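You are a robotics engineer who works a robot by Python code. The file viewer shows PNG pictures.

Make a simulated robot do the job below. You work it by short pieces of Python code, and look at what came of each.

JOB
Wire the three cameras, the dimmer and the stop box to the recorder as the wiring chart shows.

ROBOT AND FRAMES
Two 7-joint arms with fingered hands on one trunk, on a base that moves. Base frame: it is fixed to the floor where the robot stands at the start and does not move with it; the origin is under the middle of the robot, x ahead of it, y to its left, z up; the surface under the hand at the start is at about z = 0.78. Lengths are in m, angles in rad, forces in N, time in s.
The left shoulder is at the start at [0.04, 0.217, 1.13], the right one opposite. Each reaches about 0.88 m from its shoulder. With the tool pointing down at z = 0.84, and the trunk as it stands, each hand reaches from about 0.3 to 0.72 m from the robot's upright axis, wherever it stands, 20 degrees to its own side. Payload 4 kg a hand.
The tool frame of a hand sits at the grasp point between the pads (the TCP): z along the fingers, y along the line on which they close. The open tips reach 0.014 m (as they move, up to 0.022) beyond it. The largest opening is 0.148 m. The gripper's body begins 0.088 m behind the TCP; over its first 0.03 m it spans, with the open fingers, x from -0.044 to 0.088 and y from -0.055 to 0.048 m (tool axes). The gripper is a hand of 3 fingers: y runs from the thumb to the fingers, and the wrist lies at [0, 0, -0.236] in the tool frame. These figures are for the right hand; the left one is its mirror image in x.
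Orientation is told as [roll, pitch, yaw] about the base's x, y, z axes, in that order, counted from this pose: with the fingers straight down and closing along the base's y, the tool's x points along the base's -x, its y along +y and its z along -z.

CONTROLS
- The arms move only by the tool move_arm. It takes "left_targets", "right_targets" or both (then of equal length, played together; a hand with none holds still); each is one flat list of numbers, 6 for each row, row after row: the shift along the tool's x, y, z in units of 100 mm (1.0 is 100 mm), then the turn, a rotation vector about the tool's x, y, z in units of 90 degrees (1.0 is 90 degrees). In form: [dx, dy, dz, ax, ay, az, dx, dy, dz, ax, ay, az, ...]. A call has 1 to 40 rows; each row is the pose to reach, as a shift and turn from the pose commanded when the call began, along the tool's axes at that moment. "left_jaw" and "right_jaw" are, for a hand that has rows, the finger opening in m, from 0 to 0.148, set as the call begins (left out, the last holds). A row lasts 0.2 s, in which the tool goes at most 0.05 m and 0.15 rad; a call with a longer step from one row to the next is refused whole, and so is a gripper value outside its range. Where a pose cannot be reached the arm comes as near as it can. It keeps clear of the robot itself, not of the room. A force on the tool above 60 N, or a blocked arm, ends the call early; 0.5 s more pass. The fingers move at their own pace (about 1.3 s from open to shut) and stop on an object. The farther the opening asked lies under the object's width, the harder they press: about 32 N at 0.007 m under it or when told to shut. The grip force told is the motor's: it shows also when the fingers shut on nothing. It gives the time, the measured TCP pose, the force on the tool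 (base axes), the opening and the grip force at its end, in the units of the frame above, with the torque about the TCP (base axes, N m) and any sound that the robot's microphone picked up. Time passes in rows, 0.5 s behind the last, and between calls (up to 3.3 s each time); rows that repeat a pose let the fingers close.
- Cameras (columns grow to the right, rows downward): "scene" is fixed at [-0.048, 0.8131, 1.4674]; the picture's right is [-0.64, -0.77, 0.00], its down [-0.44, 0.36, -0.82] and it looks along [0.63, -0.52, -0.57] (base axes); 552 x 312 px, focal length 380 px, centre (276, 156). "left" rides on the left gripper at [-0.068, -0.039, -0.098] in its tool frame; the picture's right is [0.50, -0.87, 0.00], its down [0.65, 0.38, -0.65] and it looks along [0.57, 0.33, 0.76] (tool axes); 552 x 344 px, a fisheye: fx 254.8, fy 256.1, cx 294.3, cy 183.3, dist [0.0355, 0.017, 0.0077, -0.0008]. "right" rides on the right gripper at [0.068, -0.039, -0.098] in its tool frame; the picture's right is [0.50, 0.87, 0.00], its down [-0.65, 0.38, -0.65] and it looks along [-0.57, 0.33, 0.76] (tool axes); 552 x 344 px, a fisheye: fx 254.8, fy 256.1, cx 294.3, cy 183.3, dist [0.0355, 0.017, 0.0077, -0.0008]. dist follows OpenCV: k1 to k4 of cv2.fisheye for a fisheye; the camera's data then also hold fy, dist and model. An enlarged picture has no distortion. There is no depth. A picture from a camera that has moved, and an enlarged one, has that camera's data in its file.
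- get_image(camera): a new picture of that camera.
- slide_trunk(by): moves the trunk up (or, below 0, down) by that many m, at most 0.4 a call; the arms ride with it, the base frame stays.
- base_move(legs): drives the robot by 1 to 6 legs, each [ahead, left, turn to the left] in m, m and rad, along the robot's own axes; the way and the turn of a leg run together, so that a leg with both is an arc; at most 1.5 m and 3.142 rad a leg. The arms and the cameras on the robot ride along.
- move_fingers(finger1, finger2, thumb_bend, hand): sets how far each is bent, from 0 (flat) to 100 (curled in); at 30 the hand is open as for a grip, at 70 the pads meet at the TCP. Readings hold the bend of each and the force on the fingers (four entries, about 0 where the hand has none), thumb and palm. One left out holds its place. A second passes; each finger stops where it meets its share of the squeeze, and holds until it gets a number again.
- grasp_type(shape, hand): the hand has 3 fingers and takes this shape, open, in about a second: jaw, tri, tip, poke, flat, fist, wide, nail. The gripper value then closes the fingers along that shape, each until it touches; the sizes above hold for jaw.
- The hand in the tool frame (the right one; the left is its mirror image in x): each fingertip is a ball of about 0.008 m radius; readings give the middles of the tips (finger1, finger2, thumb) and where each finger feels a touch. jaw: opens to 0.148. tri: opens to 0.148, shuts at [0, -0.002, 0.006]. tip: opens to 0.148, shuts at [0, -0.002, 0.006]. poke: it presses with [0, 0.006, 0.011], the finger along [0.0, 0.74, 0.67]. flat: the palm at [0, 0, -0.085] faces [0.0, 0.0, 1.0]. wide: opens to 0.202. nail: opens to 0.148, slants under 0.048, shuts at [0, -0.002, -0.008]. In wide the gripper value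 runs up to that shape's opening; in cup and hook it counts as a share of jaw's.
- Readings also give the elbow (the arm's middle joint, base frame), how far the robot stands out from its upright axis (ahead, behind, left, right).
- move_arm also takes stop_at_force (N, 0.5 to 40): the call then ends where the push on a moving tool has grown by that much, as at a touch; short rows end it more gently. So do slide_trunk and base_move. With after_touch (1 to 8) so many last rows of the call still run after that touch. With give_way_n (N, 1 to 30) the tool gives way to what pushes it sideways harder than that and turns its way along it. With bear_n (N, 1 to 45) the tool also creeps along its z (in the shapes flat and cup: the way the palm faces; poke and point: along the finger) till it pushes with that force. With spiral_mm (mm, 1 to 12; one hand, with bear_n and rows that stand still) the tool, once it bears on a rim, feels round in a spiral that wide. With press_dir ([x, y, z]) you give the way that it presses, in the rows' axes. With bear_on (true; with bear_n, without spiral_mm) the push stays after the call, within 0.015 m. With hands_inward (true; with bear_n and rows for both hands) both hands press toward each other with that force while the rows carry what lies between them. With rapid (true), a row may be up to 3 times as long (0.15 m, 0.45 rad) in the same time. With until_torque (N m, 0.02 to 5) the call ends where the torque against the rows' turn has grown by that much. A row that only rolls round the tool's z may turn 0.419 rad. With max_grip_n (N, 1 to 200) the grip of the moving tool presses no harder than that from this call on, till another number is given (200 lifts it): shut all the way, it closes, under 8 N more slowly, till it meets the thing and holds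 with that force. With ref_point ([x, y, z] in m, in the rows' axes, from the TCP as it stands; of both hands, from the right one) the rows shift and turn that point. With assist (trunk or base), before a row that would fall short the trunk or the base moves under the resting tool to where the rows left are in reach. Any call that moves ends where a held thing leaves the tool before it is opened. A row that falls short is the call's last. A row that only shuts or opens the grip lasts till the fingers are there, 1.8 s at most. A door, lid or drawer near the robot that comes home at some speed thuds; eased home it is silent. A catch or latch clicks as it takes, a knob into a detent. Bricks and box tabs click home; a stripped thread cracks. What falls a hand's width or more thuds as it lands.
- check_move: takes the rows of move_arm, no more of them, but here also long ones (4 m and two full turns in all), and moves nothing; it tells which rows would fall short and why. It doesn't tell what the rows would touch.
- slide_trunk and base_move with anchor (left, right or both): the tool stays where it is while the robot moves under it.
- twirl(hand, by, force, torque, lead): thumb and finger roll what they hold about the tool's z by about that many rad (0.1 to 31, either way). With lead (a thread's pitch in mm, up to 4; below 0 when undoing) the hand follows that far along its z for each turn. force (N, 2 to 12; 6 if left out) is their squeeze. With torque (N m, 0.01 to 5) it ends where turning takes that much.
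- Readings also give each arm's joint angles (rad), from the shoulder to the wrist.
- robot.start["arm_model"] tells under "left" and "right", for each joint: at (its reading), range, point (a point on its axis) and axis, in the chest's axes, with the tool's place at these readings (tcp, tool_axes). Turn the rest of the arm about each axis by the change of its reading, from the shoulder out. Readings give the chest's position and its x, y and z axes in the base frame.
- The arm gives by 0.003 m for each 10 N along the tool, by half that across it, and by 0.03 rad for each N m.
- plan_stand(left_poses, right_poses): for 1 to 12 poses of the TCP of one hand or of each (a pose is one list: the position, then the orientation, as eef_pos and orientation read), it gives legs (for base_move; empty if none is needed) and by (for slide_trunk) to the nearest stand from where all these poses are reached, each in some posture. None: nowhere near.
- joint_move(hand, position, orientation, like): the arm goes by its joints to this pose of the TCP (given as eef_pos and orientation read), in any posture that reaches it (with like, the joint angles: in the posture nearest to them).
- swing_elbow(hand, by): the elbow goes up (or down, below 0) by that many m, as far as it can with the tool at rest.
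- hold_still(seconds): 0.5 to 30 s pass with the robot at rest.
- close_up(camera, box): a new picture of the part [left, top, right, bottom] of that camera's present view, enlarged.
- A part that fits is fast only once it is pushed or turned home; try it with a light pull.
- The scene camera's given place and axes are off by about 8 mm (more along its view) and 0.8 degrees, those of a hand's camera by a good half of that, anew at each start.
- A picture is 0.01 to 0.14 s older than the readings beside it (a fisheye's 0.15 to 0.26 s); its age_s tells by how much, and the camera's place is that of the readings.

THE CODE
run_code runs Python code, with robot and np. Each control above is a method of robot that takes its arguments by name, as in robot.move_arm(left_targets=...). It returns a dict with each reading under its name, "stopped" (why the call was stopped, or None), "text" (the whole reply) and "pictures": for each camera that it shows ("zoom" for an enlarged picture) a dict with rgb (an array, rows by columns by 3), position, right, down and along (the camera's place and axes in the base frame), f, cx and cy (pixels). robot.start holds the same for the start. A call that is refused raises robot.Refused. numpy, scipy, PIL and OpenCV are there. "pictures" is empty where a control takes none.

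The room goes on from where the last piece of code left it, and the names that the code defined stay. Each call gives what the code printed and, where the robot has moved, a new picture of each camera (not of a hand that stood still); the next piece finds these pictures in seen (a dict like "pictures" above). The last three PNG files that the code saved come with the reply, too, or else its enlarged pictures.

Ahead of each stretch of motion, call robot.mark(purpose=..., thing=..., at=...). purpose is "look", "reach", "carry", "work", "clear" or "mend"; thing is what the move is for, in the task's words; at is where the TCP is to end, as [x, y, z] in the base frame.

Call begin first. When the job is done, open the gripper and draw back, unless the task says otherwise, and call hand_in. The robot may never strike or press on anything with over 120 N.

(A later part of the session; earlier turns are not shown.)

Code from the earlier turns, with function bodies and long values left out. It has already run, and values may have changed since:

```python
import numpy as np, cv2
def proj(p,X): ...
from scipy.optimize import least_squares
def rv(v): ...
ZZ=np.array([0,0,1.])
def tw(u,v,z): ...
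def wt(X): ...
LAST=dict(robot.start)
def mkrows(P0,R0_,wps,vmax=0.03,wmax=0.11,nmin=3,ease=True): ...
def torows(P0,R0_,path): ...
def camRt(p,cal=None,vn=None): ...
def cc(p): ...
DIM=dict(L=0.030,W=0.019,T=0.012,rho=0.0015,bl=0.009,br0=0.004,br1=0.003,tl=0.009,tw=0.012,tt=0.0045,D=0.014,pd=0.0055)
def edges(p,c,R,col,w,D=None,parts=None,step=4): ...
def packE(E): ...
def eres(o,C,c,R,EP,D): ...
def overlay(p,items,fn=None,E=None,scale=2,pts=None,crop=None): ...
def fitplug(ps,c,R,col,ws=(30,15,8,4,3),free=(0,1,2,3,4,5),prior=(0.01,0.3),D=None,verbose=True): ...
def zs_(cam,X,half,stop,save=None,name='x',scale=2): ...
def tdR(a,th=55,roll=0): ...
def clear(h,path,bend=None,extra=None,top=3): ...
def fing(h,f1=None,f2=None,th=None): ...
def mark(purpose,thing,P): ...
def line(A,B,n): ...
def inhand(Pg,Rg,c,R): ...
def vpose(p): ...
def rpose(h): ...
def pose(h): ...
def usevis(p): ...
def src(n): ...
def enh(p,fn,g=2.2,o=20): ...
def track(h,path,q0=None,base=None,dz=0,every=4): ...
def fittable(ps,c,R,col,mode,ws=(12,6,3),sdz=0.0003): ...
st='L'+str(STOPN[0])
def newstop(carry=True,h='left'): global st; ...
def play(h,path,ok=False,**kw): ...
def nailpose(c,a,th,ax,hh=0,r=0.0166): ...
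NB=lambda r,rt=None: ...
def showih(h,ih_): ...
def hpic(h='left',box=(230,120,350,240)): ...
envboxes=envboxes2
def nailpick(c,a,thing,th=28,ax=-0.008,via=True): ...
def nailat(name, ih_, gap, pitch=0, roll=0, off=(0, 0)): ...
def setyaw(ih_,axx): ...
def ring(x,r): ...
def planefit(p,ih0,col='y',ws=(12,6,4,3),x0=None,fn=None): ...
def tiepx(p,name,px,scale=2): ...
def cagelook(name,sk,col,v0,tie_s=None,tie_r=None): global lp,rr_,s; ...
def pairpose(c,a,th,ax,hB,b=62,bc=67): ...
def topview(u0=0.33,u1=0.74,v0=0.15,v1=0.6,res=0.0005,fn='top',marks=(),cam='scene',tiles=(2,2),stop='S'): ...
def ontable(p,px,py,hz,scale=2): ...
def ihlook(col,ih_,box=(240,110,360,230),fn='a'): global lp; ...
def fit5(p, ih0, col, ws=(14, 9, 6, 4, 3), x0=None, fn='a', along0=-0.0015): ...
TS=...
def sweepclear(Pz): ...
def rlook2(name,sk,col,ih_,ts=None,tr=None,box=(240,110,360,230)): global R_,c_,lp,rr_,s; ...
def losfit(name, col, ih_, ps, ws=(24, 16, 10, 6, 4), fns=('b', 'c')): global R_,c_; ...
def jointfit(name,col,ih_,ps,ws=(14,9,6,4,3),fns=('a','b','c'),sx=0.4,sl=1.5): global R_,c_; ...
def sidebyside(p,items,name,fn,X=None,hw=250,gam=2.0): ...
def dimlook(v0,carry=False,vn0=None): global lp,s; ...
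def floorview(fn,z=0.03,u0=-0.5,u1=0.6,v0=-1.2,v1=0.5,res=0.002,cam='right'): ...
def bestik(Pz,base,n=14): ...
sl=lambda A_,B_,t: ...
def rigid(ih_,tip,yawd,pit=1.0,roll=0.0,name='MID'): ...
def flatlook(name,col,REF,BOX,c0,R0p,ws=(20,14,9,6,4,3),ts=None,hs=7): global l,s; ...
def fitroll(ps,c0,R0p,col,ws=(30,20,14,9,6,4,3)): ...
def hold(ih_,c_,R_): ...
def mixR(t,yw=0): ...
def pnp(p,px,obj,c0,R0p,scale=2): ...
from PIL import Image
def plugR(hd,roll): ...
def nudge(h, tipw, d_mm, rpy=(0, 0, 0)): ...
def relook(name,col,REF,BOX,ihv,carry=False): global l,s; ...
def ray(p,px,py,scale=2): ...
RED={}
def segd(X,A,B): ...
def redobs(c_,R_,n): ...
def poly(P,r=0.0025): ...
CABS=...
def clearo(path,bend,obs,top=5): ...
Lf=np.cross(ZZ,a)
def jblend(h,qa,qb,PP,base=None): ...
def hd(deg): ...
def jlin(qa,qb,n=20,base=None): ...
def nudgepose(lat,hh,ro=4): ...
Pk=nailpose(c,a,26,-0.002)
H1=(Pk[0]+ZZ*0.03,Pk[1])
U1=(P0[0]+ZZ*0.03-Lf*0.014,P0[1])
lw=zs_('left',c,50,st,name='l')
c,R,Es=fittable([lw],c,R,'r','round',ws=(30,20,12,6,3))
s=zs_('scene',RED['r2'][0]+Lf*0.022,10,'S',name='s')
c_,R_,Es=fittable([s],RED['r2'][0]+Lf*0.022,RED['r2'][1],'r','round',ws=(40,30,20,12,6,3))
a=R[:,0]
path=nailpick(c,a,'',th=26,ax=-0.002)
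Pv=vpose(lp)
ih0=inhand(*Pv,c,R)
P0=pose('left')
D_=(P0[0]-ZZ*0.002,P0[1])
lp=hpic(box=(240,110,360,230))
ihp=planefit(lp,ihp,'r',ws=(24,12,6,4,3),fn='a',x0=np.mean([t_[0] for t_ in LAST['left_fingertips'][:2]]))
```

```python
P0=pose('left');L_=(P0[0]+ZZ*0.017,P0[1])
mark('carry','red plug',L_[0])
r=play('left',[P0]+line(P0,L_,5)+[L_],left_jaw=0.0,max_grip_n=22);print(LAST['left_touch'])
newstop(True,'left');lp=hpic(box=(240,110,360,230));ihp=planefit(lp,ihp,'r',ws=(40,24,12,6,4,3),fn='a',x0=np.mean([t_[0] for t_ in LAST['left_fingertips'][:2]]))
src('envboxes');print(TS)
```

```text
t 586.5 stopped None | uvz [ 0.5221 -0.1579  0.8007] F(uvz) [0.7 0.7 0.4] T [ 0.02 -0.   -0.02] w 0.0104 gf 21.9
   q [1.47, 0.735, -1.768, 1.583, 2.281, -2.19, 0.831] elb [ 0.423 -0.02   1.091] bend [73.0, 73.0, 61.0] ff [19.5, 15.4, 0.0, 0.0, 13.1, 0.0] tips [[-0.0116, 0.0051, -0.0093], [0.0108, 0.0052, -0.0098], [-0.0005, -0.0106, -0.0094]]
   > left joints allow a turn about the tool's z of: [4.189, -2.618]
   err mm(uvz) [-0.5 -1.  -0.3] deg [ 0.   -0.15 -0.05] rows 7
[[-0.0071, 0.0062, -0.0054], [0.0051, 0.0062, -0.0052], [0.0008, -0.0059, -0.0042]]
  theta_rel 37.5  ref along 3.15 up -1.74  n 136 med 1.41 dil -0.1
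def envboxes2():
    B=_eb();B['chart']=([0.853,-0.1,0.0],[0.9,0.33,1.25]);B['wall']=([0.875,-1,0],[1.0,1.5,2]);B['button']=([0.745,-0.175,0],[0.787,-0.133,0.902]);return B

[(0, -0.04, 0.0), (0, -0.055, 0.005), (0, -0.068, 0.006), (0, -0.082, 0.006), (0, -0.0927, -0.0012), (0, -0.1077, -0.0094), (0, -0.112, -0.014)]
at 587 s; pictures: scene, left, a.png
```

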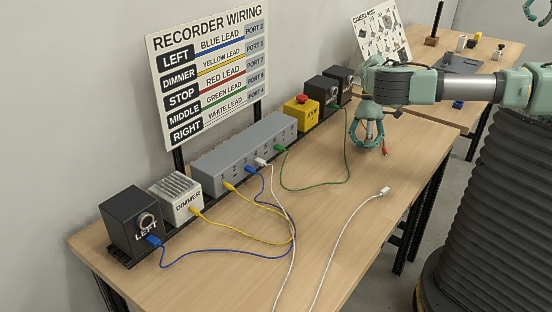

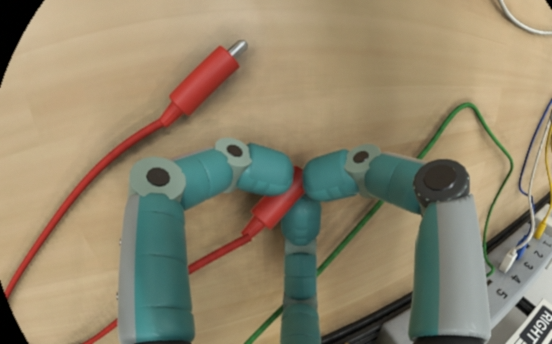

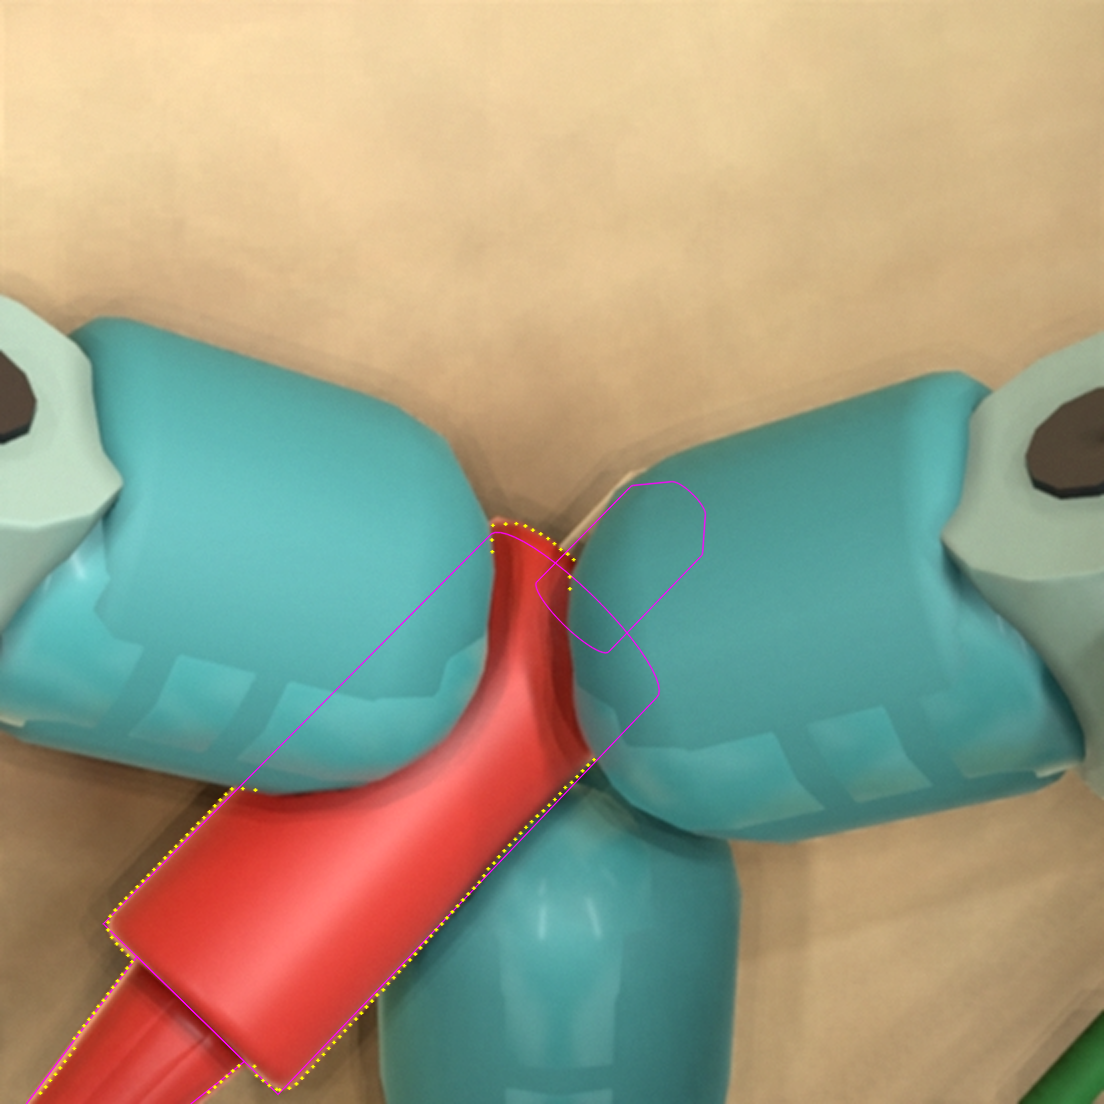

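```python
B=envboxes();print({k:(np.round(v[0],3).tolist(),np.round(v[1],3).tolist()) for k,v in B.items() if k in('stop','rec','MID','button','MIDlens')});print(B.keys())
def ihth(ih_,th):
    ax=ih_[1][:,0];t0=np.degrees(np.arctan2(ax[2],-ax[1]));M=np.array([ih_[0][0],0.0065,-0.006]);Rr=rv([-np.radians(th-t0),0,0]);return M+Rr@(ih_[0]-M),Rr@ih_[1]
def dbtn(X,r_=0.020):
    w=wt(X);dr=max(0,np.hypot(w[0]-0.766,w[1]+0.153)-r_);dz=max(0,w[2]-0.900);return np.hypot(dr,dz)
def thumb2(path,tip=(0,-0.1115,-0.0133)):
    out={}
    for P_,R_ in path:
        for t_,rad in((tip,0.0085),((0,-0.107,-0.023),0.0095),((0,-0.102,-0.033),0.0105),((0,-0.09,-0.044),0.0105),((0,-0.077,-0.055),0.013)):
            X=P_+R_@np.array(t_);w=wt(X)
            for k,(lo,hi) in B.items():
                d=(dbtn(X) if k=='button' else np.linalg.norm(w-np.clip(w,lo,hi)))-rad;out[k]=min(out.get(k,1),d)
    return [(k,round(v*1000,1)) for k,v in sorted(out.items(),key=lambda x_:x_[1])[:3]]
for th_ in (30,34,37):
  ih_=ihth(ihp,th_);print(th_,np.degrees(np.arctan2(ih_[1][2,0],-ih_[1][1,0])).round(1))
  for ro in (-25,-35,-45,-55,25,35):
    pp=[nailat('STOP',ih_,g,2,ro) for g in np.arange(0.05,-0.0121,-0.004)]
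    print('  roll',ro,thumb2(pp),wt(pp[-4][0]+pp[-4][1]@np.array([0,-0.1115,-0.0133])).round(3),end='')
    if th_==34: clear('left',pp[-4:],NB(0.012),top=2)
    else: print()
```

```text
{'rec': ([0.72, -0.069, 0.802], [0.8, 0.303, 0.879]), 'stop': ([0.72, -0.197, 0.802], [0.8, -0.109, 0.88]), 'button': ([0.745, -0.175, 0.0], [0.787, -0.133, 0.902]), 'MID': ([0.72, -0.318, 0.802], [0.8, -0.23, 0.917]), 'MIDlens': ([0.707, -0.292, 0.872], [0.72, -0.256, 0.909])}
dict_keys(['rail', 'rec', 'chart', 'wall', 'dim', 'stop', 'button', 'LEFT', 'LEFTlens', 'MID', 'MIDlens', 'RIGHT', 'RIGHTlens'])
30 30.0
  roll -25 [('button', np.float64(-1.4)), ('stop', np.float64(8.0)), ('chart', np.float64(45.2))] [ 0.794 -0.126  0.896]
  roll -35 [('stop', np.float64(2.3)), ('button', np.float64(8.5)), ('rec', np.float64(31.6))] [ 0.794 -0.116  0.891]
  roll -45 [('stop', np.float64(-4.4)), ('rec', np.float64(16.9)), ('button', np.float64(17.3))] [ 0.794 -0.107  0.884]
  roll -55 [('stop', np.float64(0.9)), ('rec', np.float64(3.5)), ('button', np.float64(24.7))] [ 0.795 -0.1    0.875]
  roll 25 [('button', np.float64(-0.2)), ('stop', np.float64(7.5)), ('MID', np.float64(27.5))] [ 0.794 -0.181  0.896]
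  roll 35 [('stop', np.float64(1.7)), ('button', np.float64(9.6)), ('MID', np.float64(14.8))] [ 0.794 -0.191  0.89 ]
34 34.0
  roll -25 [('button', np.float64(1.7)), ('stop', np.float64(13.9)), ('rec', np.float64(46.6))] [ 0.789 -0.123  0.902]   clearance mm: [('stop', np.float64(-9.5), 'thdip', 0), ('button', np.float64(-3.3), 'thpip', 3)]
  roll -35 [('stop', np.float64(7.7)), ('button', np.float64(12.4)), ('rec', np.float64(31.5))] [ 0.789 -0.112  0.896]   clearance mm: [('stop', np.float64(-9.5), 'thdip', 0), ('button', np.float64(-2.2), 'thdip', 3)]
  roll -45 [('stop', np.float64(2.0)), ('rec', np.float64(16.3)), ('button', np.float64(22.1))] [ 0.789 -0.102  0.888]   clearance mm: [('stop', np.float64(-12.0), 'thpip', 0), ('button', np.float64(-2.3), 'thdip', 3)]
  roll -55 [('rec', np.float64(1.7)), ('stop', np.float64(6.4)), ('button', np.float64(30.2))] [ 0.79  -0.094  0.879]   clearance mm: [('stop', np.float64(-9.5), 'thdip', 0), ('button', np.float64(-2.0), 'thdip', 3)]
  roll 25 [('button', np.float64(2.8)), ('stop', np.float64(13.4)), ('MID', np.float64(26.2))] [ 0.789 -0.184  0.902]   clearance mm: [('stop', np.float64(-9.5), 'thdip', 0), ('button', np.float64(-3.9), 'thpip', 3)]
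  roll 35 [('stop', np.float64(7.1)), ('MID', np.float64(13.0)), ('button', np.float64(13.5))] [ 0.789 -0.195  0.896]   clearance mm: [('stop', np.float64(-9.5), 'thdip', 0), ('button', np.float64(-2.2), 'thdip', 3)]
37 37.0
  roll -25 [('button', np.float64(5.2)), ('stop', np.float64(18.1)), ('rec', np.float64(47.0))] [ 0.785 -0.121  0.907]
  roll -35 [('stop', np.float64(11.4)), ('button', np.float64(15.2)), ('rec', np.float64(31.6))] [ 0.785 -0.109  0.9  ]
  roll -45 [('stop', np.float64(6.7)), ('rec', np.float64(16.0)), ('button', np.float64(25.5))] [ 0.785 -0.099  0.891]
  roll -55 [('rec', np.float64(0.7)), ('stop', np.float64(10.3)), ('button', np.float64(34.2))] [ 0.786 -0.09   0.881]
  roll 25 [('button', np.float64(6.0)), ('stop', np.float64(17.7)), ('MID', np.float64(25.3))] [ 0.785 -0.186  0.906]
  roll 35 [('stop', np.float64(10.9)), ('MID', np.float64(11.8)), ('button', np.float64(16.2))] [ 0.785 -0.198  0.899]
at 587 s; pictures: none, as the robot has not moved
```

```python
ih34=ihth(ihp,34);P0=pose('left');PT={}
for ro in (34,-34):
    Pz=nailat('STOP',ih34,0.07,2,ro,off=(0,0.03));Pi=nailat('STOP',ih34,0.0065,2,ro)
    print('roll',ro,'sweep',sweepclear(Pz),wt(Pz[0]))
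    W1=(P0[0]+tw(0.005,0,0.04),line(P0,Pz,10)[0][1]);W2=(tw(0.575,-0.155,0.875),line(P0,Pz,2)[0][1])
    path=mkrows(*P0,[W1,W2,Pz],wmax=0.12);PT[ro]=path;print(len(path));q_=track('left',path,every=5);track('left',line(Pz,Pi,4),q0=q_)
    clearo([Pi],NB(0.012,0.04),{'g':CABS['gcab']},top=1)
    print(robot.check_move(left_targets=torows(*P0,path+line(Pz,Pi,4)))['text'][:200])
Image.fromarray(robot.get_image(camera='right')['pictures']['right']['rgb']).resize((1104,688)).save('a.png')
```

```text
roll 34 sweep (12.9, 'stop', -0.082) [ 0.6383 -0.1528  0.8626]
21
    4 [ 1.57  0.65 -1.84  1.59  2.39 -2.42  0.64] elb [ 0.44 -0.05  1.12] m 0.44 dq 0.06
    9 [ 1.54  0.61 -1.8   1.65  2.31 -2.67  0.29] elb [ 0.44 -0.06  1.12] m 0.20 dq 0.08
    14 [ 1.33  0.67 -1.53  1.76  2.06 -2.86 -0.19] elb [ 0.43 -0.04  1.06] m 0.00 dq 0.13
    19 [ 1.05  0.74 -1.19  1.86  1.39 -2.53 -1.22] elb [ 0.39 -0.01  1.  ] m 0.34 dq 0.15
    20 [ 1.05  0.75 -1.19  1.86  1.35 -2.48 -1.29] elb [ 0.39 -0.01  1.  ] m 0.38 dq 0.07
    3 [ 1.08  0.67 -1.23  1.55  1.08 -2.09 -1.61] elb [ 0.4  -0.03  1.  ] m 0.77 dq 0.09
   things mm: [('g', 13.2, 'f2prox', 0)]
every row is in reach
left fingertips at the last pose, as now bent (base frame): [[0.706, 0.017, 0.843], [0.711, -0.002, 0.831], [0.722, 0.005, 0.845]]
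roll -34 sweep (13.3, 'stop', -0.082) [ 0.6383 -0.1541  0.863 ]
21
    4 [ 1.51  0.82 -1.68  1.84  2.11 -2.25  0.65] elb [0.41 0.01 1.11] m 0.62 dq 0.06
    9 [ 1.35  0.98 -1.44  2.06  1.66 -2.05  0.05] elb [0.37 0.06 1.08] m 0.45 dq 0.15
    14 [ 1.17  1.17 -1.3   2.08  1.24 -1.42 -0.77] elb [0.32 0.11 1.07] m 0.43 dq 0.17
    19 [ 1.08  1.26 -1.31  1.86  1.31 -0.7  -1.78] elb [0.29 0.13 1.07] m 0.65 dq 0.17
    20 [ 1.08  1.26 -1.31  1.84  1.36 -0.67 -1.87] elb [0.29 0.13 1.07] m 0.68 dq 0.09
    3 [ 1.09  1.11 -1.32  1.52  1.56 -0.63 -2.17] elb [0.33 0.1  1.05] m 0.83 dq 0.09
   things mm: [('g', 53.0, 'f2pip', 0)]
every row is in reach
left fingertips at the last pose, as now bent (base frame): [[0.706, 0.021, 0.83], [0.709, 0.003, 0.844], [0.719, 0.02, 0.845]]
at 587 s; pictures: scene, a.png
```

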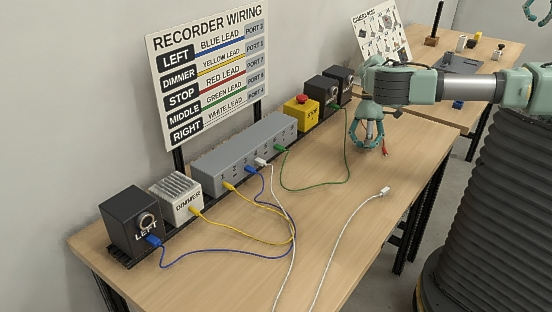

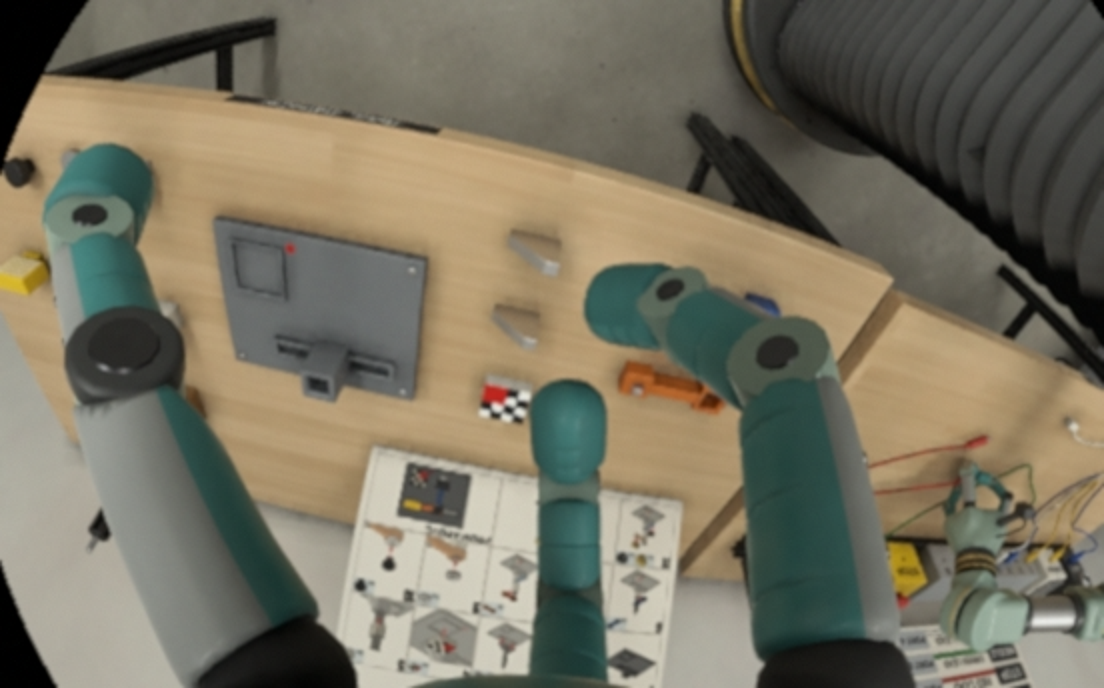

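```python
ro=34;Pz=nailat('STOP',ih34,0.07,2,ro,off=(0,0.03))
W1=(P0[0]+tw(0.004,0,0.035),tdR(hd(110),26,-3));W2=(tw(0.56,-0.152,0.862),tdR(hd(60),28,-6));W3=(tw(0.61,-0.152,0.868),tdR(hd(18),33,10))
path=mkrows(*P0,[W1,W2,W3,Pz],wmax=0.115);print(len(path));q_=track('left',path,every=3)
clearo(path,NB(0.012),{'g':CABS['gcab'],**redobs(*RED['r2'],'r2')},top=2);clear('left',path[2:],NB(0.012))
print(robot.check_move(left_targets=torows(*P0,path))['text'][:200])
```

```text
24
    2 [ 1.52  0.74 -1.77  1.68  2.26 -2.25  0.78] elb [ 0.42 -0.02  1.11] m 0.61 dq 0.06
    5 [ 1.5   0.79 -1.7   1.84  2.11 -2.31  0.61] elb [ 0.42 -0.    1.11] m 0.56 dq 0.07
    8 [ 1.43  0.85 -1.59  1.96  1.93 -2.31  0.31] elb [0.4  0.02 1.09] m 0.55 dq 0.11
    11 [ 1.36  0.89 -1.49  1.98  1.81 -2.28 -0.09] elb [0.39 0.03 1.08] m 0.53 dq 0.14
    14 [ 1.3   0.89 -1.41  1.96  1.69 -2.23 -0.52] elb [0.39 0.03 1.07] m 0.55 dq 0.15
    17 [ 1.27  0.89 -1.38  1.94  1.56 -2.17 -0.91] elb [0.39 0.03 1.06] m 0.57 dq 0.12
    20 [ 1.26  0.83 -1.43  1.9   1.46 -2.23 -1.14] elb [0.4  0.01 1.05] m 0.62 dq 0.06
    23 [ 1.26  0.78 -1.5   1.86  1.39 -2.31 -1.22] elb [ 0.41 -0.    1.05] m 0.55 dq 0.01
   things mm: [('g', 20.7, 'f2pip', 0), ('r2', 25.3, 'f1dip', 0)]
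   clearance mm: [('table', np.float64(49.9), 'f1dist', 0), ('stop', np.float64(53.6), 'thdip', 21), ('MID', np.float64(62.7), 'thpip', 21)]
every row is in reach
left fingertips at the last pose, as now bent (base frame): [[0.645, 0.003, 0.873], [0.649, -0.017, 0.861], [0.661, -0.01, 0.875]]
at 587 s; pictures: scene
```

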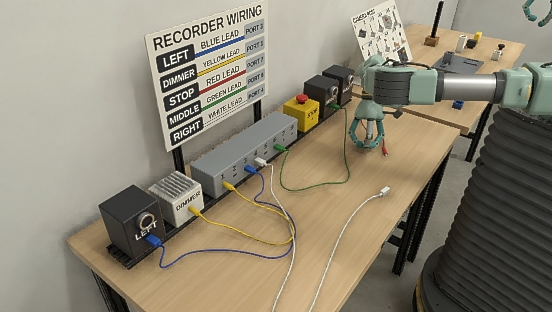

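```python
mark('carry','red plug',Pz[0])
r=play('left',path);print(LAST['left_touch'])
newstop(False,'left');lp=hpic(box=(240,110,360,230));ihp2=planefit(lp,ihp,'r',ws=(40,24,12,6,4,3),fn='a',x0=np.mean([t_[0] for t_ in LAST['left_fingertips'][:2]]))
print(sweepclear(rpose('left')))
```

```text
t 592.1 stopped None | uvz [ 0.6368 -0.1542  0.8633] F(uvz) [-1.1  0.4 -0.4] T [-0.02 -0.04  0.01] w 0.0103 gf 21.5
   q [1.236, 0.792, -1.44, 1.897, 1.424, -2.381, -1.197] elb [0.402 0.001 1.038] bend [73.0, 73.0, 62.0] ff [23.0, 21.6, 0.0, 0.1, 9.3, 0.0] tips [[-0.0116, 0.0051, -0.0093], [0.0108, 0.0052, -0.0098], [0.0007, -0.011, -0.0102]]
   > left joints allow a turn about the tool's z of: [1.745, -5.934]
   err mm(uvz) [-0.2  0.3 -0.1] deg [ 0.09  0.15 -0.2 ] rows 24
[[-0.0064, 0.0058, -0.0058], [0.005, 0.0064, -0.0043], [0.0006, -0.0052, -0.0037]]
  theta_rel 40.7  ref along 3.35 up -2.02  n 119 med 0.57 dil 0.0
(14.4, 'stop', -0.082)
at 592 s; pictures: scene, left, a.png
```

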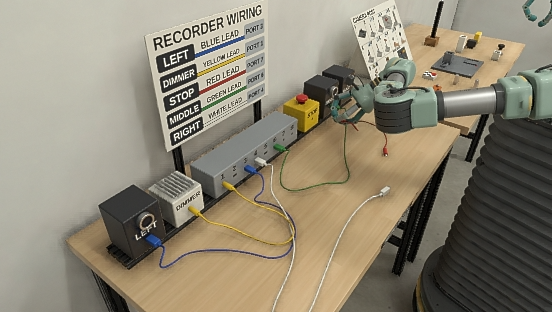

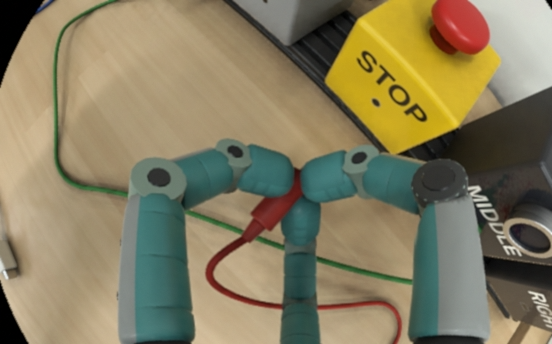

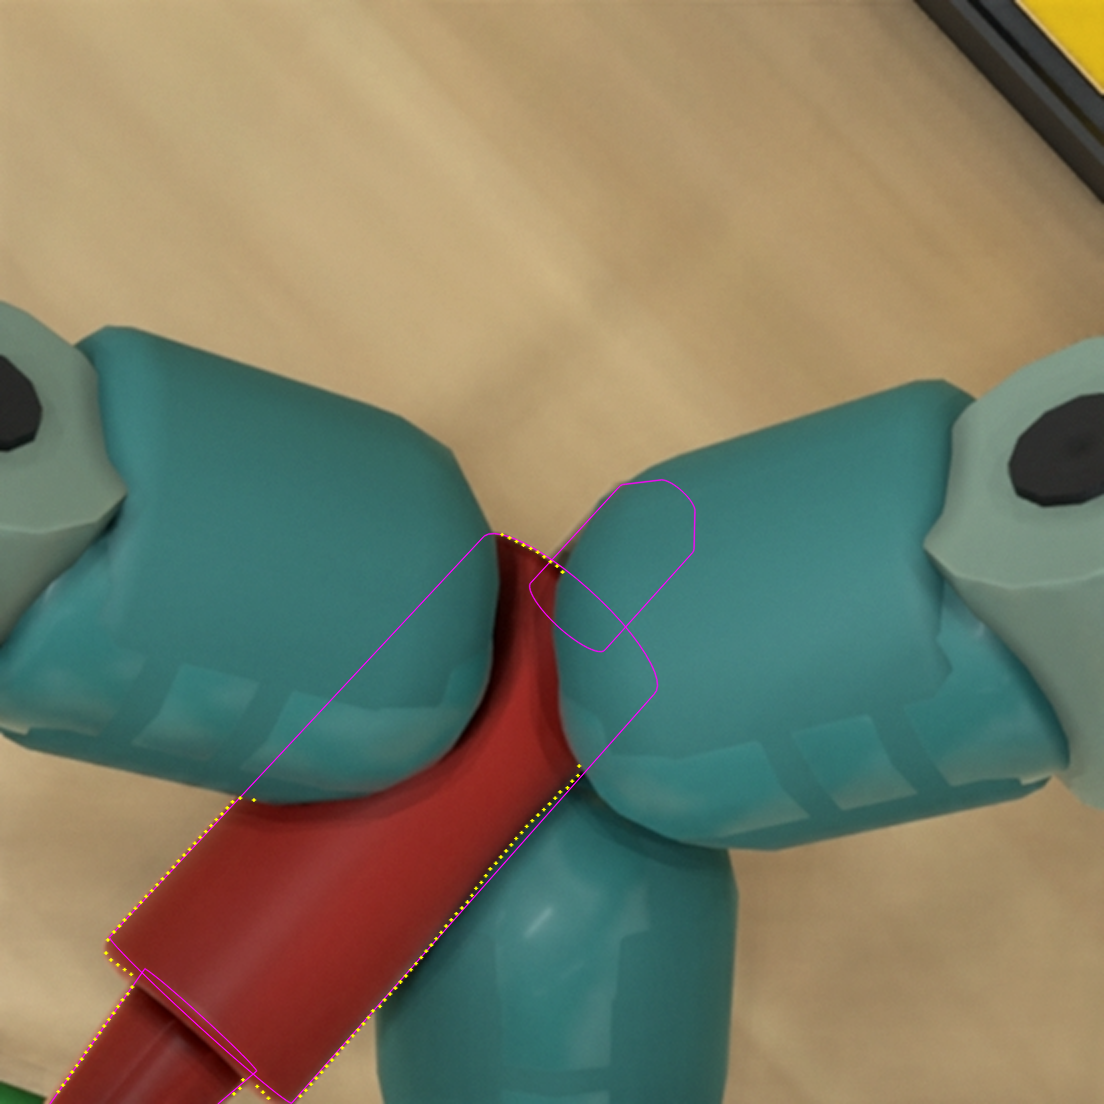

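```python
mark('carry','red plug',Pz[0])
r=fing('left',th=0)
if LAST['left_bend'][2]>6: r=fing('left',th=0)
print(LAST['left_touch'])
newstop(False,'left');lp=hpic(box=(240,110,360,230));ih=fit5(lp,ihp2,'r',ws=(40,24,14,9,6,4,3),fn='a',along0=0.003)
```

```text
t 593.3 stopped None | uvz [ 0.6365 -0.1544  0.863 ] F(uvz) [-0.1  0.1 -1.1] T [ 0.01 -0.03  0.  ] w 0.0645 gf 10.2
   q [1.236, 0.791, -1.44, 1.897, 1.424, -2.381, -1.197] elb [0.402 0.001 1.038] bend [73.0, 73.0, 36.0] ff [10.1, 9.9, 0.0, 0.0, 0.0, 0.1] tips [[-0.0102, 0.0045, -0.0106], [0.0112, 0.0044, -0.0103], [-0.0002, -0.074, -0.0021]]
t 594.2 stopped None | uvz [ 0.6365 -0.1544  0.863 ] F(uvz) [-0.4 -0.3 -0.1] T [ 0.01 -0.03 -0.01] w 0.0992 gf 9.8
   q [1.236, 0.791, -1.44, 1.897, 1.424, -2.381, -1.197] elb [0.402 0.001 1.038] bend [73.0, 73.0, 1.0] ff [10.0, 9.7, 0.0, 0.0, 0.0, 0.0] tips [[-0.0102, 0.0045, -0.0106], [0.0112, 0.0044, -0.0103], [0.0002, -0.1092, -0.0115]]
[[-0.006, 0.005, -0.0085], [0.0061, 0.0043, -0.0076], None]
  theta_rel 44.9 axis.x 0.053 balls along 1.06 up 4.72  n 150 med 0.40 dil 0.3 centre [ 0.3  8.5 -7.8] pin tip [ 1.6 -8.5  9.2]
at 594 s; pictures: scene, left, a.png
```

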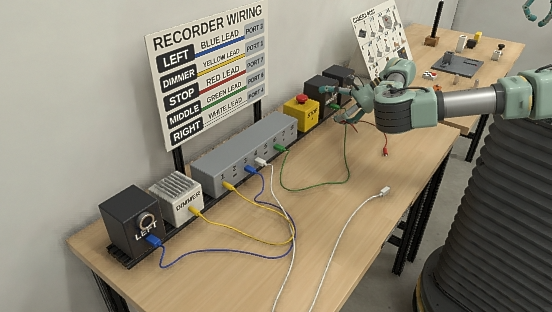

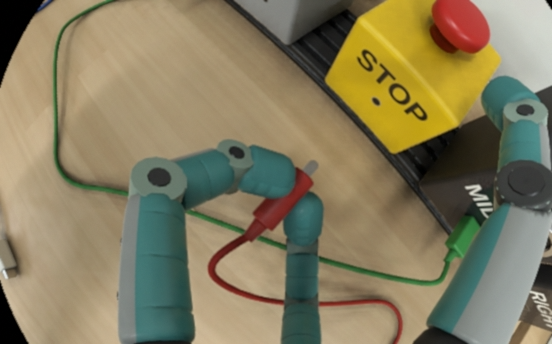

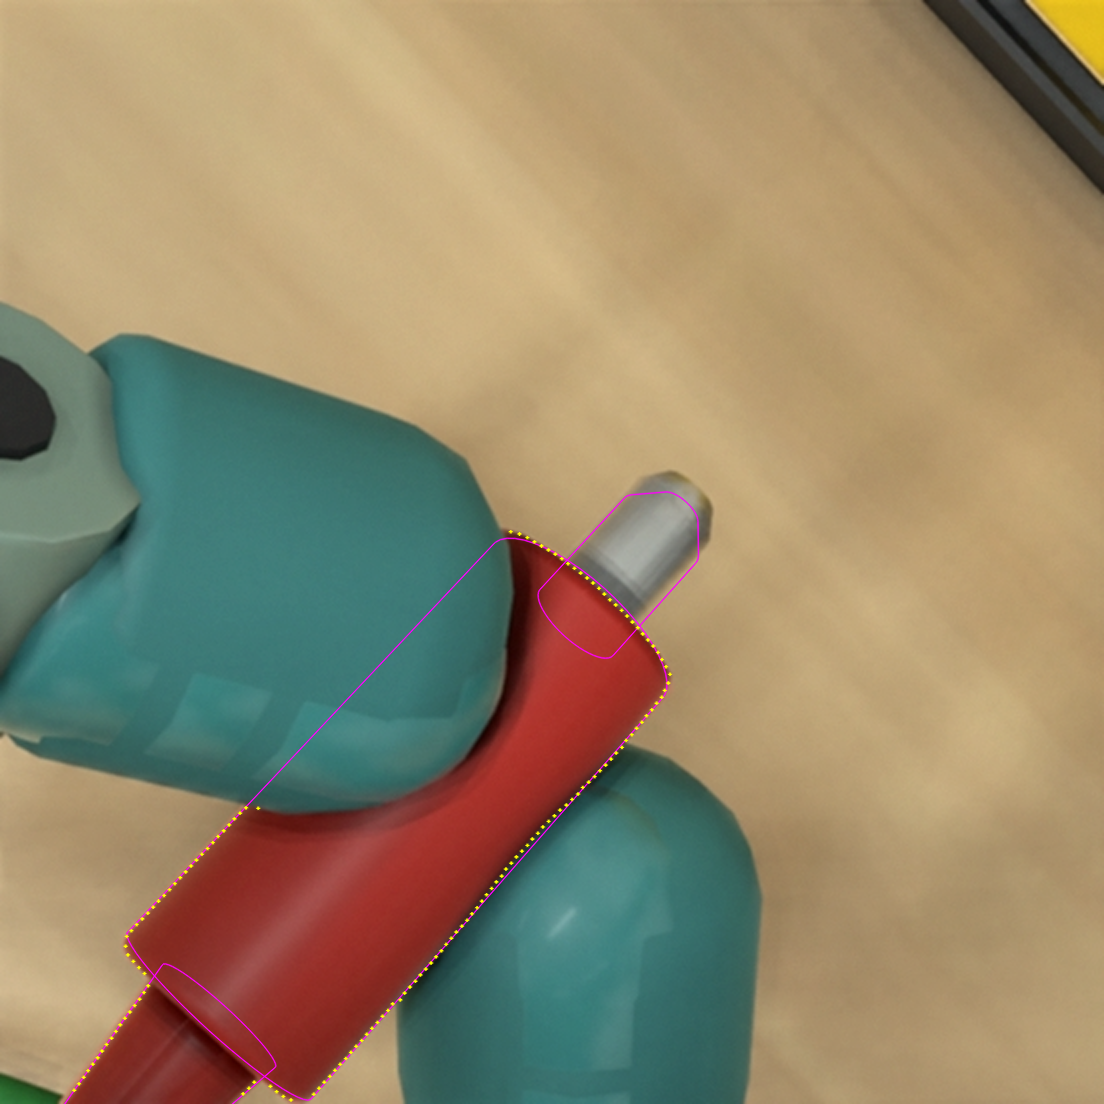

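```python
iha=planefit(lp,setyaw(ih,0.0),'r',ws=(14,9,6,4,3),fn='a',x0=0.0005);print(iha)
Pv=vpose(lp);c_,R_=Pv[0]+Pv[1]@iha[0],Pv[1]@iha[1]
s=zs_('scene',c_,10,'S',name='s');overlay(enh(s,None,1.6,5),[(c_,R_,'r')],'b');showih('left',iha)
```

```text
theta_rel 45.1  ref along 2.81 up -0.96  n 145 med 1.62 dil -2.1
(array([ 0.0005,  0.0091, -0.0073]), array([[ 0.    ,  0.0077,  1.    ],
       [-0.7065, -0.7077,  0.0055],
       [ 0.7077, -0.7065,  0.0055]]))
  centre [ 0.5  9.1 -7.3] axis [ 0.    -0.706  0.708] theta_rel 45.1
   touch [[2.0, 6.5, 3.8], [3.2, -5.6, 3.6], None]
   tips  [[0.9, 10.7, 5.6], [1.2, -10.7, 5.5], [80.6, 0.3, 86.7]]
at 594 s; pictures: a.png, b.png
```

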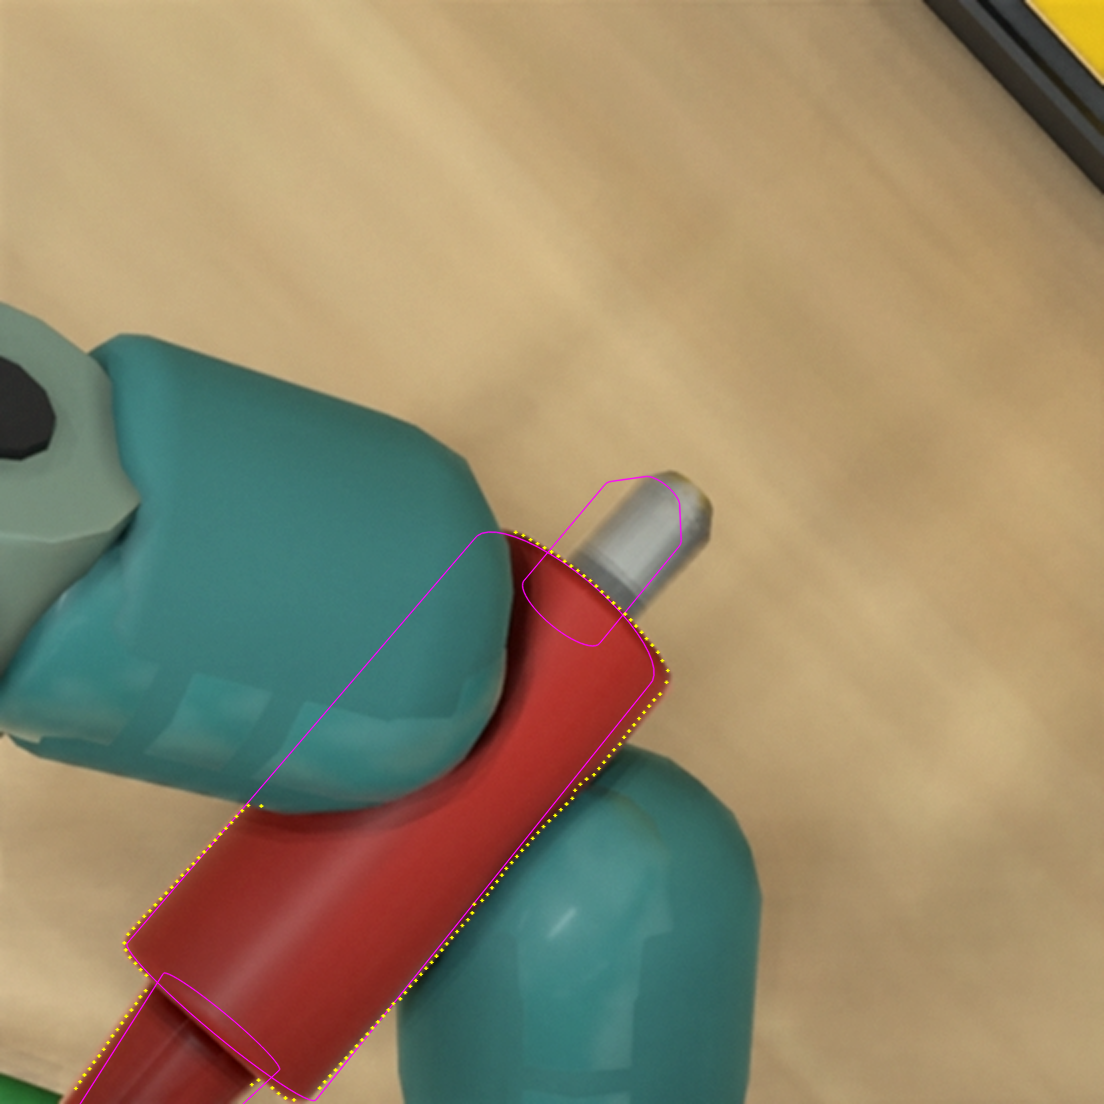

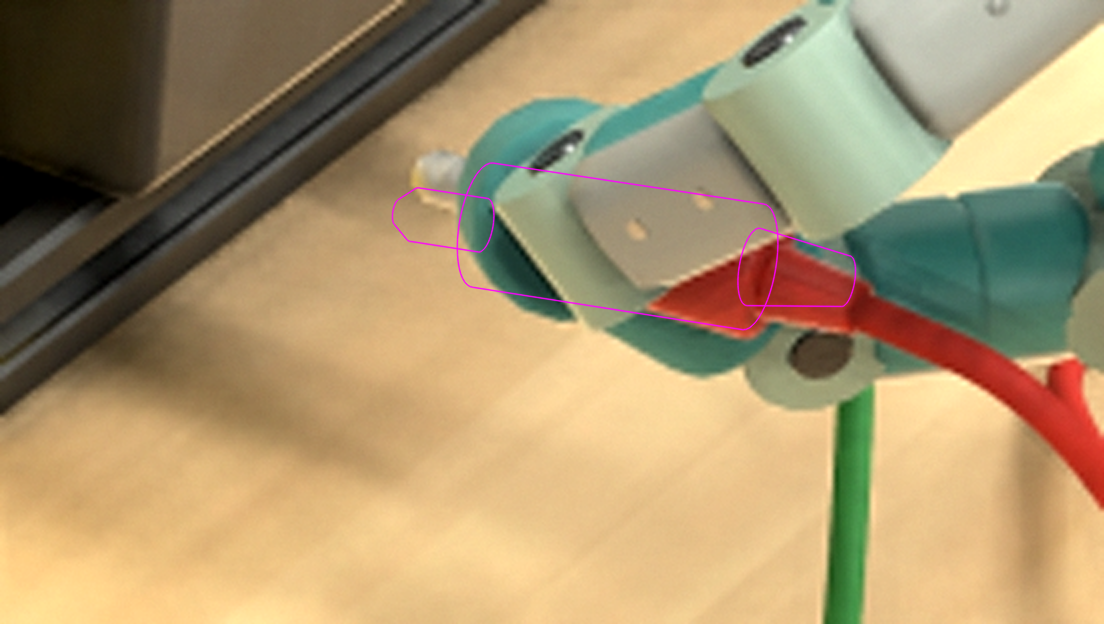

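```python
def fitjoint(p,ih0,col,s_=None,tipl=None,tips=None,boots=None,ws=(14,9,6,4,3),x0=None,along0=0.002,fn=('a','b'),sshift=True):
    # in-hand fit: hand-camera outline + hand-picked pin tip (both views) and boot end (scene); the scene picture may shift as a whole
    Pv=vpose(p);o,C=camRt(p);x0=np.mean([t_[0] for t_ in LAST['left_fingertips'][:2]]) if x0 is None else x0
    ax0=ih0[1][:,0];up=np.array([0,-ax0[2],ax0[1]]);up/=np.linalg.norm(up);hp=lambda q_:(np.array(q_,float)+0.5)/2-0.5
    def un(v):
        R_=rv(up*v[4]*0.03)@rv([v[2]*0.03,0,0])@ih0[1];return np.array([x0-R_[0,0]*along0,ih0[0][1]+v[0]*1e-3,ih0[0][2]+v[1]*1e-3]),R_
    def wd(v): c_,R_=un(v);return Pv[0]+Pv[1]@c_,Pv[1]@R_
    v=np.zeros(7);px=np.linalg.norm(Pv[0]-o)/p['f']
    def f(v_,EP,w):
        c_,R_=wd(v_);rs=[] if EP is None else [(eres(o,C,c_,R_,EP,DIM)/px-v_[3])/max(0.9,w/6)]
        rs.append([v_[3]/0.5])
        if tipl is not None: rs.append(np.tile((proj(cc(p),c_+R_[:,0]*0.0241)[0]-hp(tipl))/2.0,4))
        if s_ is not None:
            if tips is not None: rs.append(np.tile((proj(cc(s_),c_+R_[:,0]*0.0241)[0]+v_[5:7]-hp(tips))/1.5,12))
            if boots is not None: rs.append(np.tile((proj(cc(s_),c_-R_[:,0]*0.0246)[0]+v_[5:7]-hp(boots))/1.5,12))
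        rs.append(v_[5:7]/(30 if sshift else 0.3));rs.append(v_[[0,1,2,4]]/10)
        return np.concatenate(rs)
    v=least_squares(f,v,args=(None,1)).x
    for w in ws:
        E=edges(p,*wd(v),col,max(w,6));r_=least_squares(f,v,args=(packE(E),w),loss='soft_l1');v=r_.x
    c_,R_=un(v);ax=R_[:,0];m=np.mean(LAST['left_fingertips'][:2],0)-c_;up=np.array([0,-ax[2],ax[1]])
    print('  theta_rel %.1f axis.x %.3f balls along %.2f up %.2f  n %d med %.2f dil %.1f'%(np.degrees(np.arctan2(ax[2],-ax[1])),ax[0],m@ax*1000,m@up*1000,len(E),np.median(np.abs(r_.fun[:len(E)])),v[3]),'centre',(c_*1000).round(1),'pin tip',((c_+ax*0.0241)*1000).round(1),'scene shift px',v[5:].round(1))
    if fn:
        overlay(enh(p,None,1.3,5),[(*wd(v),col)],fn[0],E)
        if s_ is not None: s2=dict(s_);s2['cx']=s_['cx']+v[5];s2['cy']=s_['cy']+v[6];overlay(enh(s2,None,1.6,5),[(*wd(v),col)],fn[1])
    return c_,R_
ih=fitjoint(lp,ihth(iha,38),'r',s,tipl=(693,490),tips=(413,173),boots=(862,304));showih('left',ih)
```

```text
theta_rel 38.3 axis.x -0.091 balls along 1.56 up 5.71  n 148 med 1.26 dil -3.2 centre [ 0.7  9.2 -6.9] pin tip [-1.5 -9.6  8. ] scene shift px [ 9.3 -5.8]
  centre [ 0.7  9.2 -6.9] axis [-0.091 -0.782  0.617] theta_rel 38.3
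   touch [[2.9, 6.4, 3.9], [2.9, -5.7, 3.6], None]
   tips  [[2.4, 10.7, 5.8], [0.7, -10.6, 5.7], [89.8, -7.7, 77.0]]
at 594 s; pictures: a.png, b.png
```

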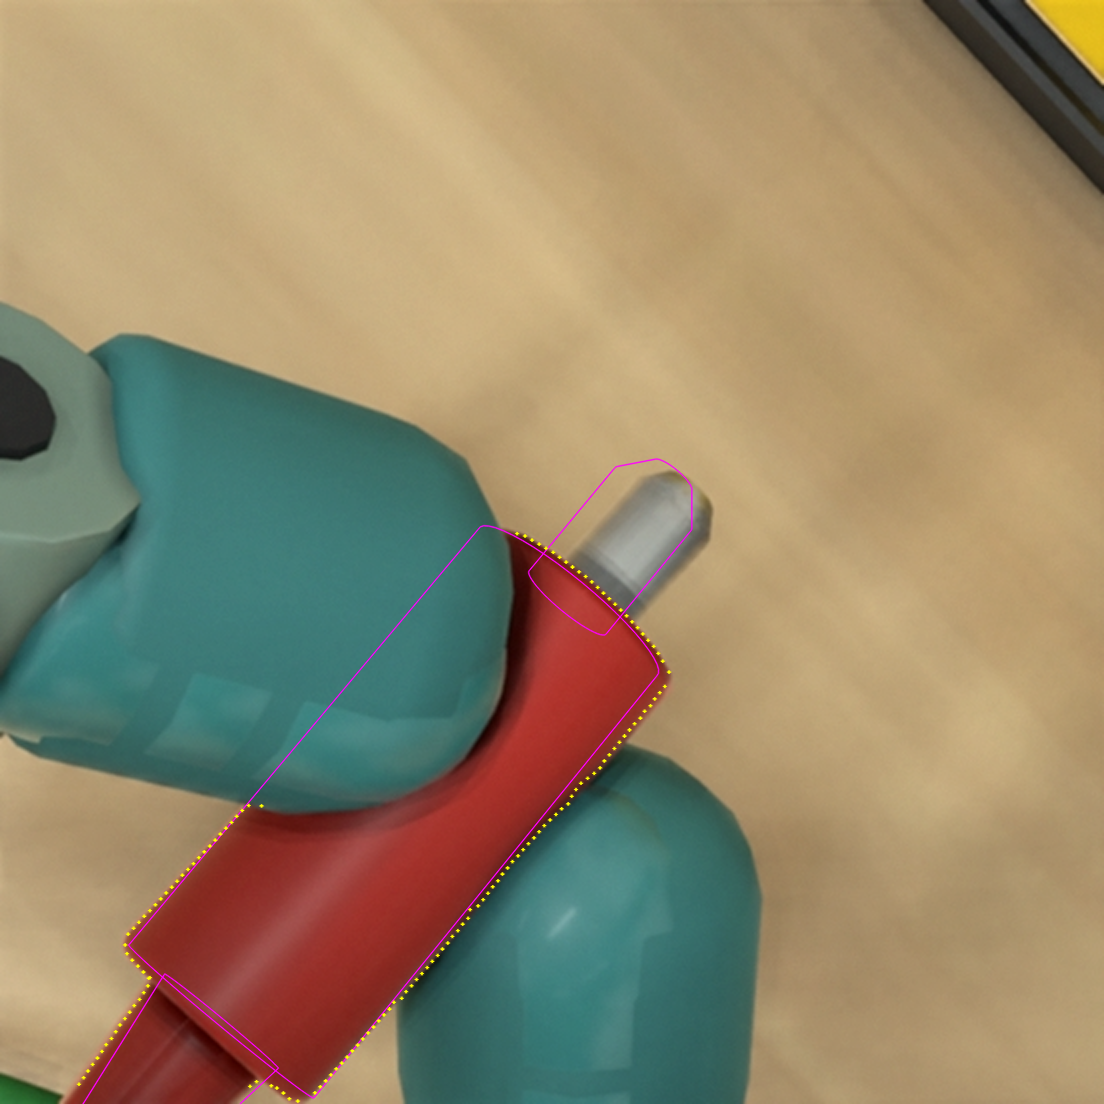

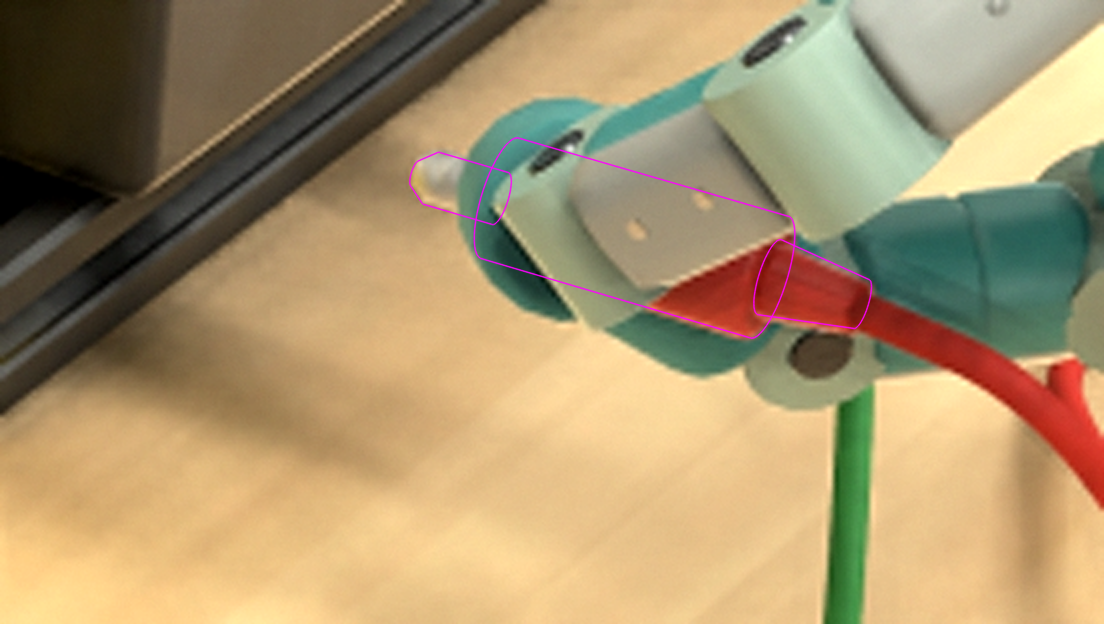

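```python
Pv=vpose(lp);o,C=camRt(lp)
for th_ in (34,38,44):
    i_=ihth(iha,th_);c0=Pv[0]+Pv[1]@i_[0];d=(c0-o)/np.linalg.norm(c0-o)
    c_,R_,Es=fitplug([lp],c0-d*0.003,Pv[1]@i_[1],'r',ws=(20,14,9,6,5,5),prior=(0.006,0.2),free=(0,1,2,4,5))
    i2=inhand(*Pv,c_,R_);ax=i2[1][:,0];sl_=proj(cc(s),np.array([c_+R_[:,0]*0.0241,c_-R_[:,0]*0.0246]))*2;dd=sl_[1]-sl_[0]
    print(th_,(i2[0]*1000).round(1),ax.round(3),'theta %.1f'%np.degrees(np.arctan2(ax[2],-ax[1])),'scene vec',dd.round(0),'real [449,131]','pin px',(proj(cc(lp),c_+R_[:,0]*0.0241)[0]*2).round(0))
overlay(enh(lp,None,1.3,5),[(c_,R_,'r')],'a',Es[0])
```

```text
fit n [141] med px 0.43 sd(mm,deg) [0.08 0.32 0.22 0.62 0.92]
34 [ 2.3  9.4 -5. ] [-0.039 -0.806  0.591] theta 36.2 scene vec [432. 143.] real [449,131] pin px [700. 494.]
  fit n [153] med px 0.49 sd(mm,deg) [0.1  0.29 0.2  0.71 1.02]
38 [ 0.8  8.6 -7.3] [-0.008 -0.776  0.631] theta 39.1 scene vec [436. 118.] real [449,131] pin px [696. 499.]
  fit n [143] med px 0.76 sd(mm,deg) [0.1  0.25 0.14 0.8  1.36]
44 [-0.7  8.2 -8.9] [ 0.036 -0.685  0.727] theta 46.7 scene vec [444.  52.] real [449,131] pin px [664. 498.]
at 594 s; pictures: a.png
```

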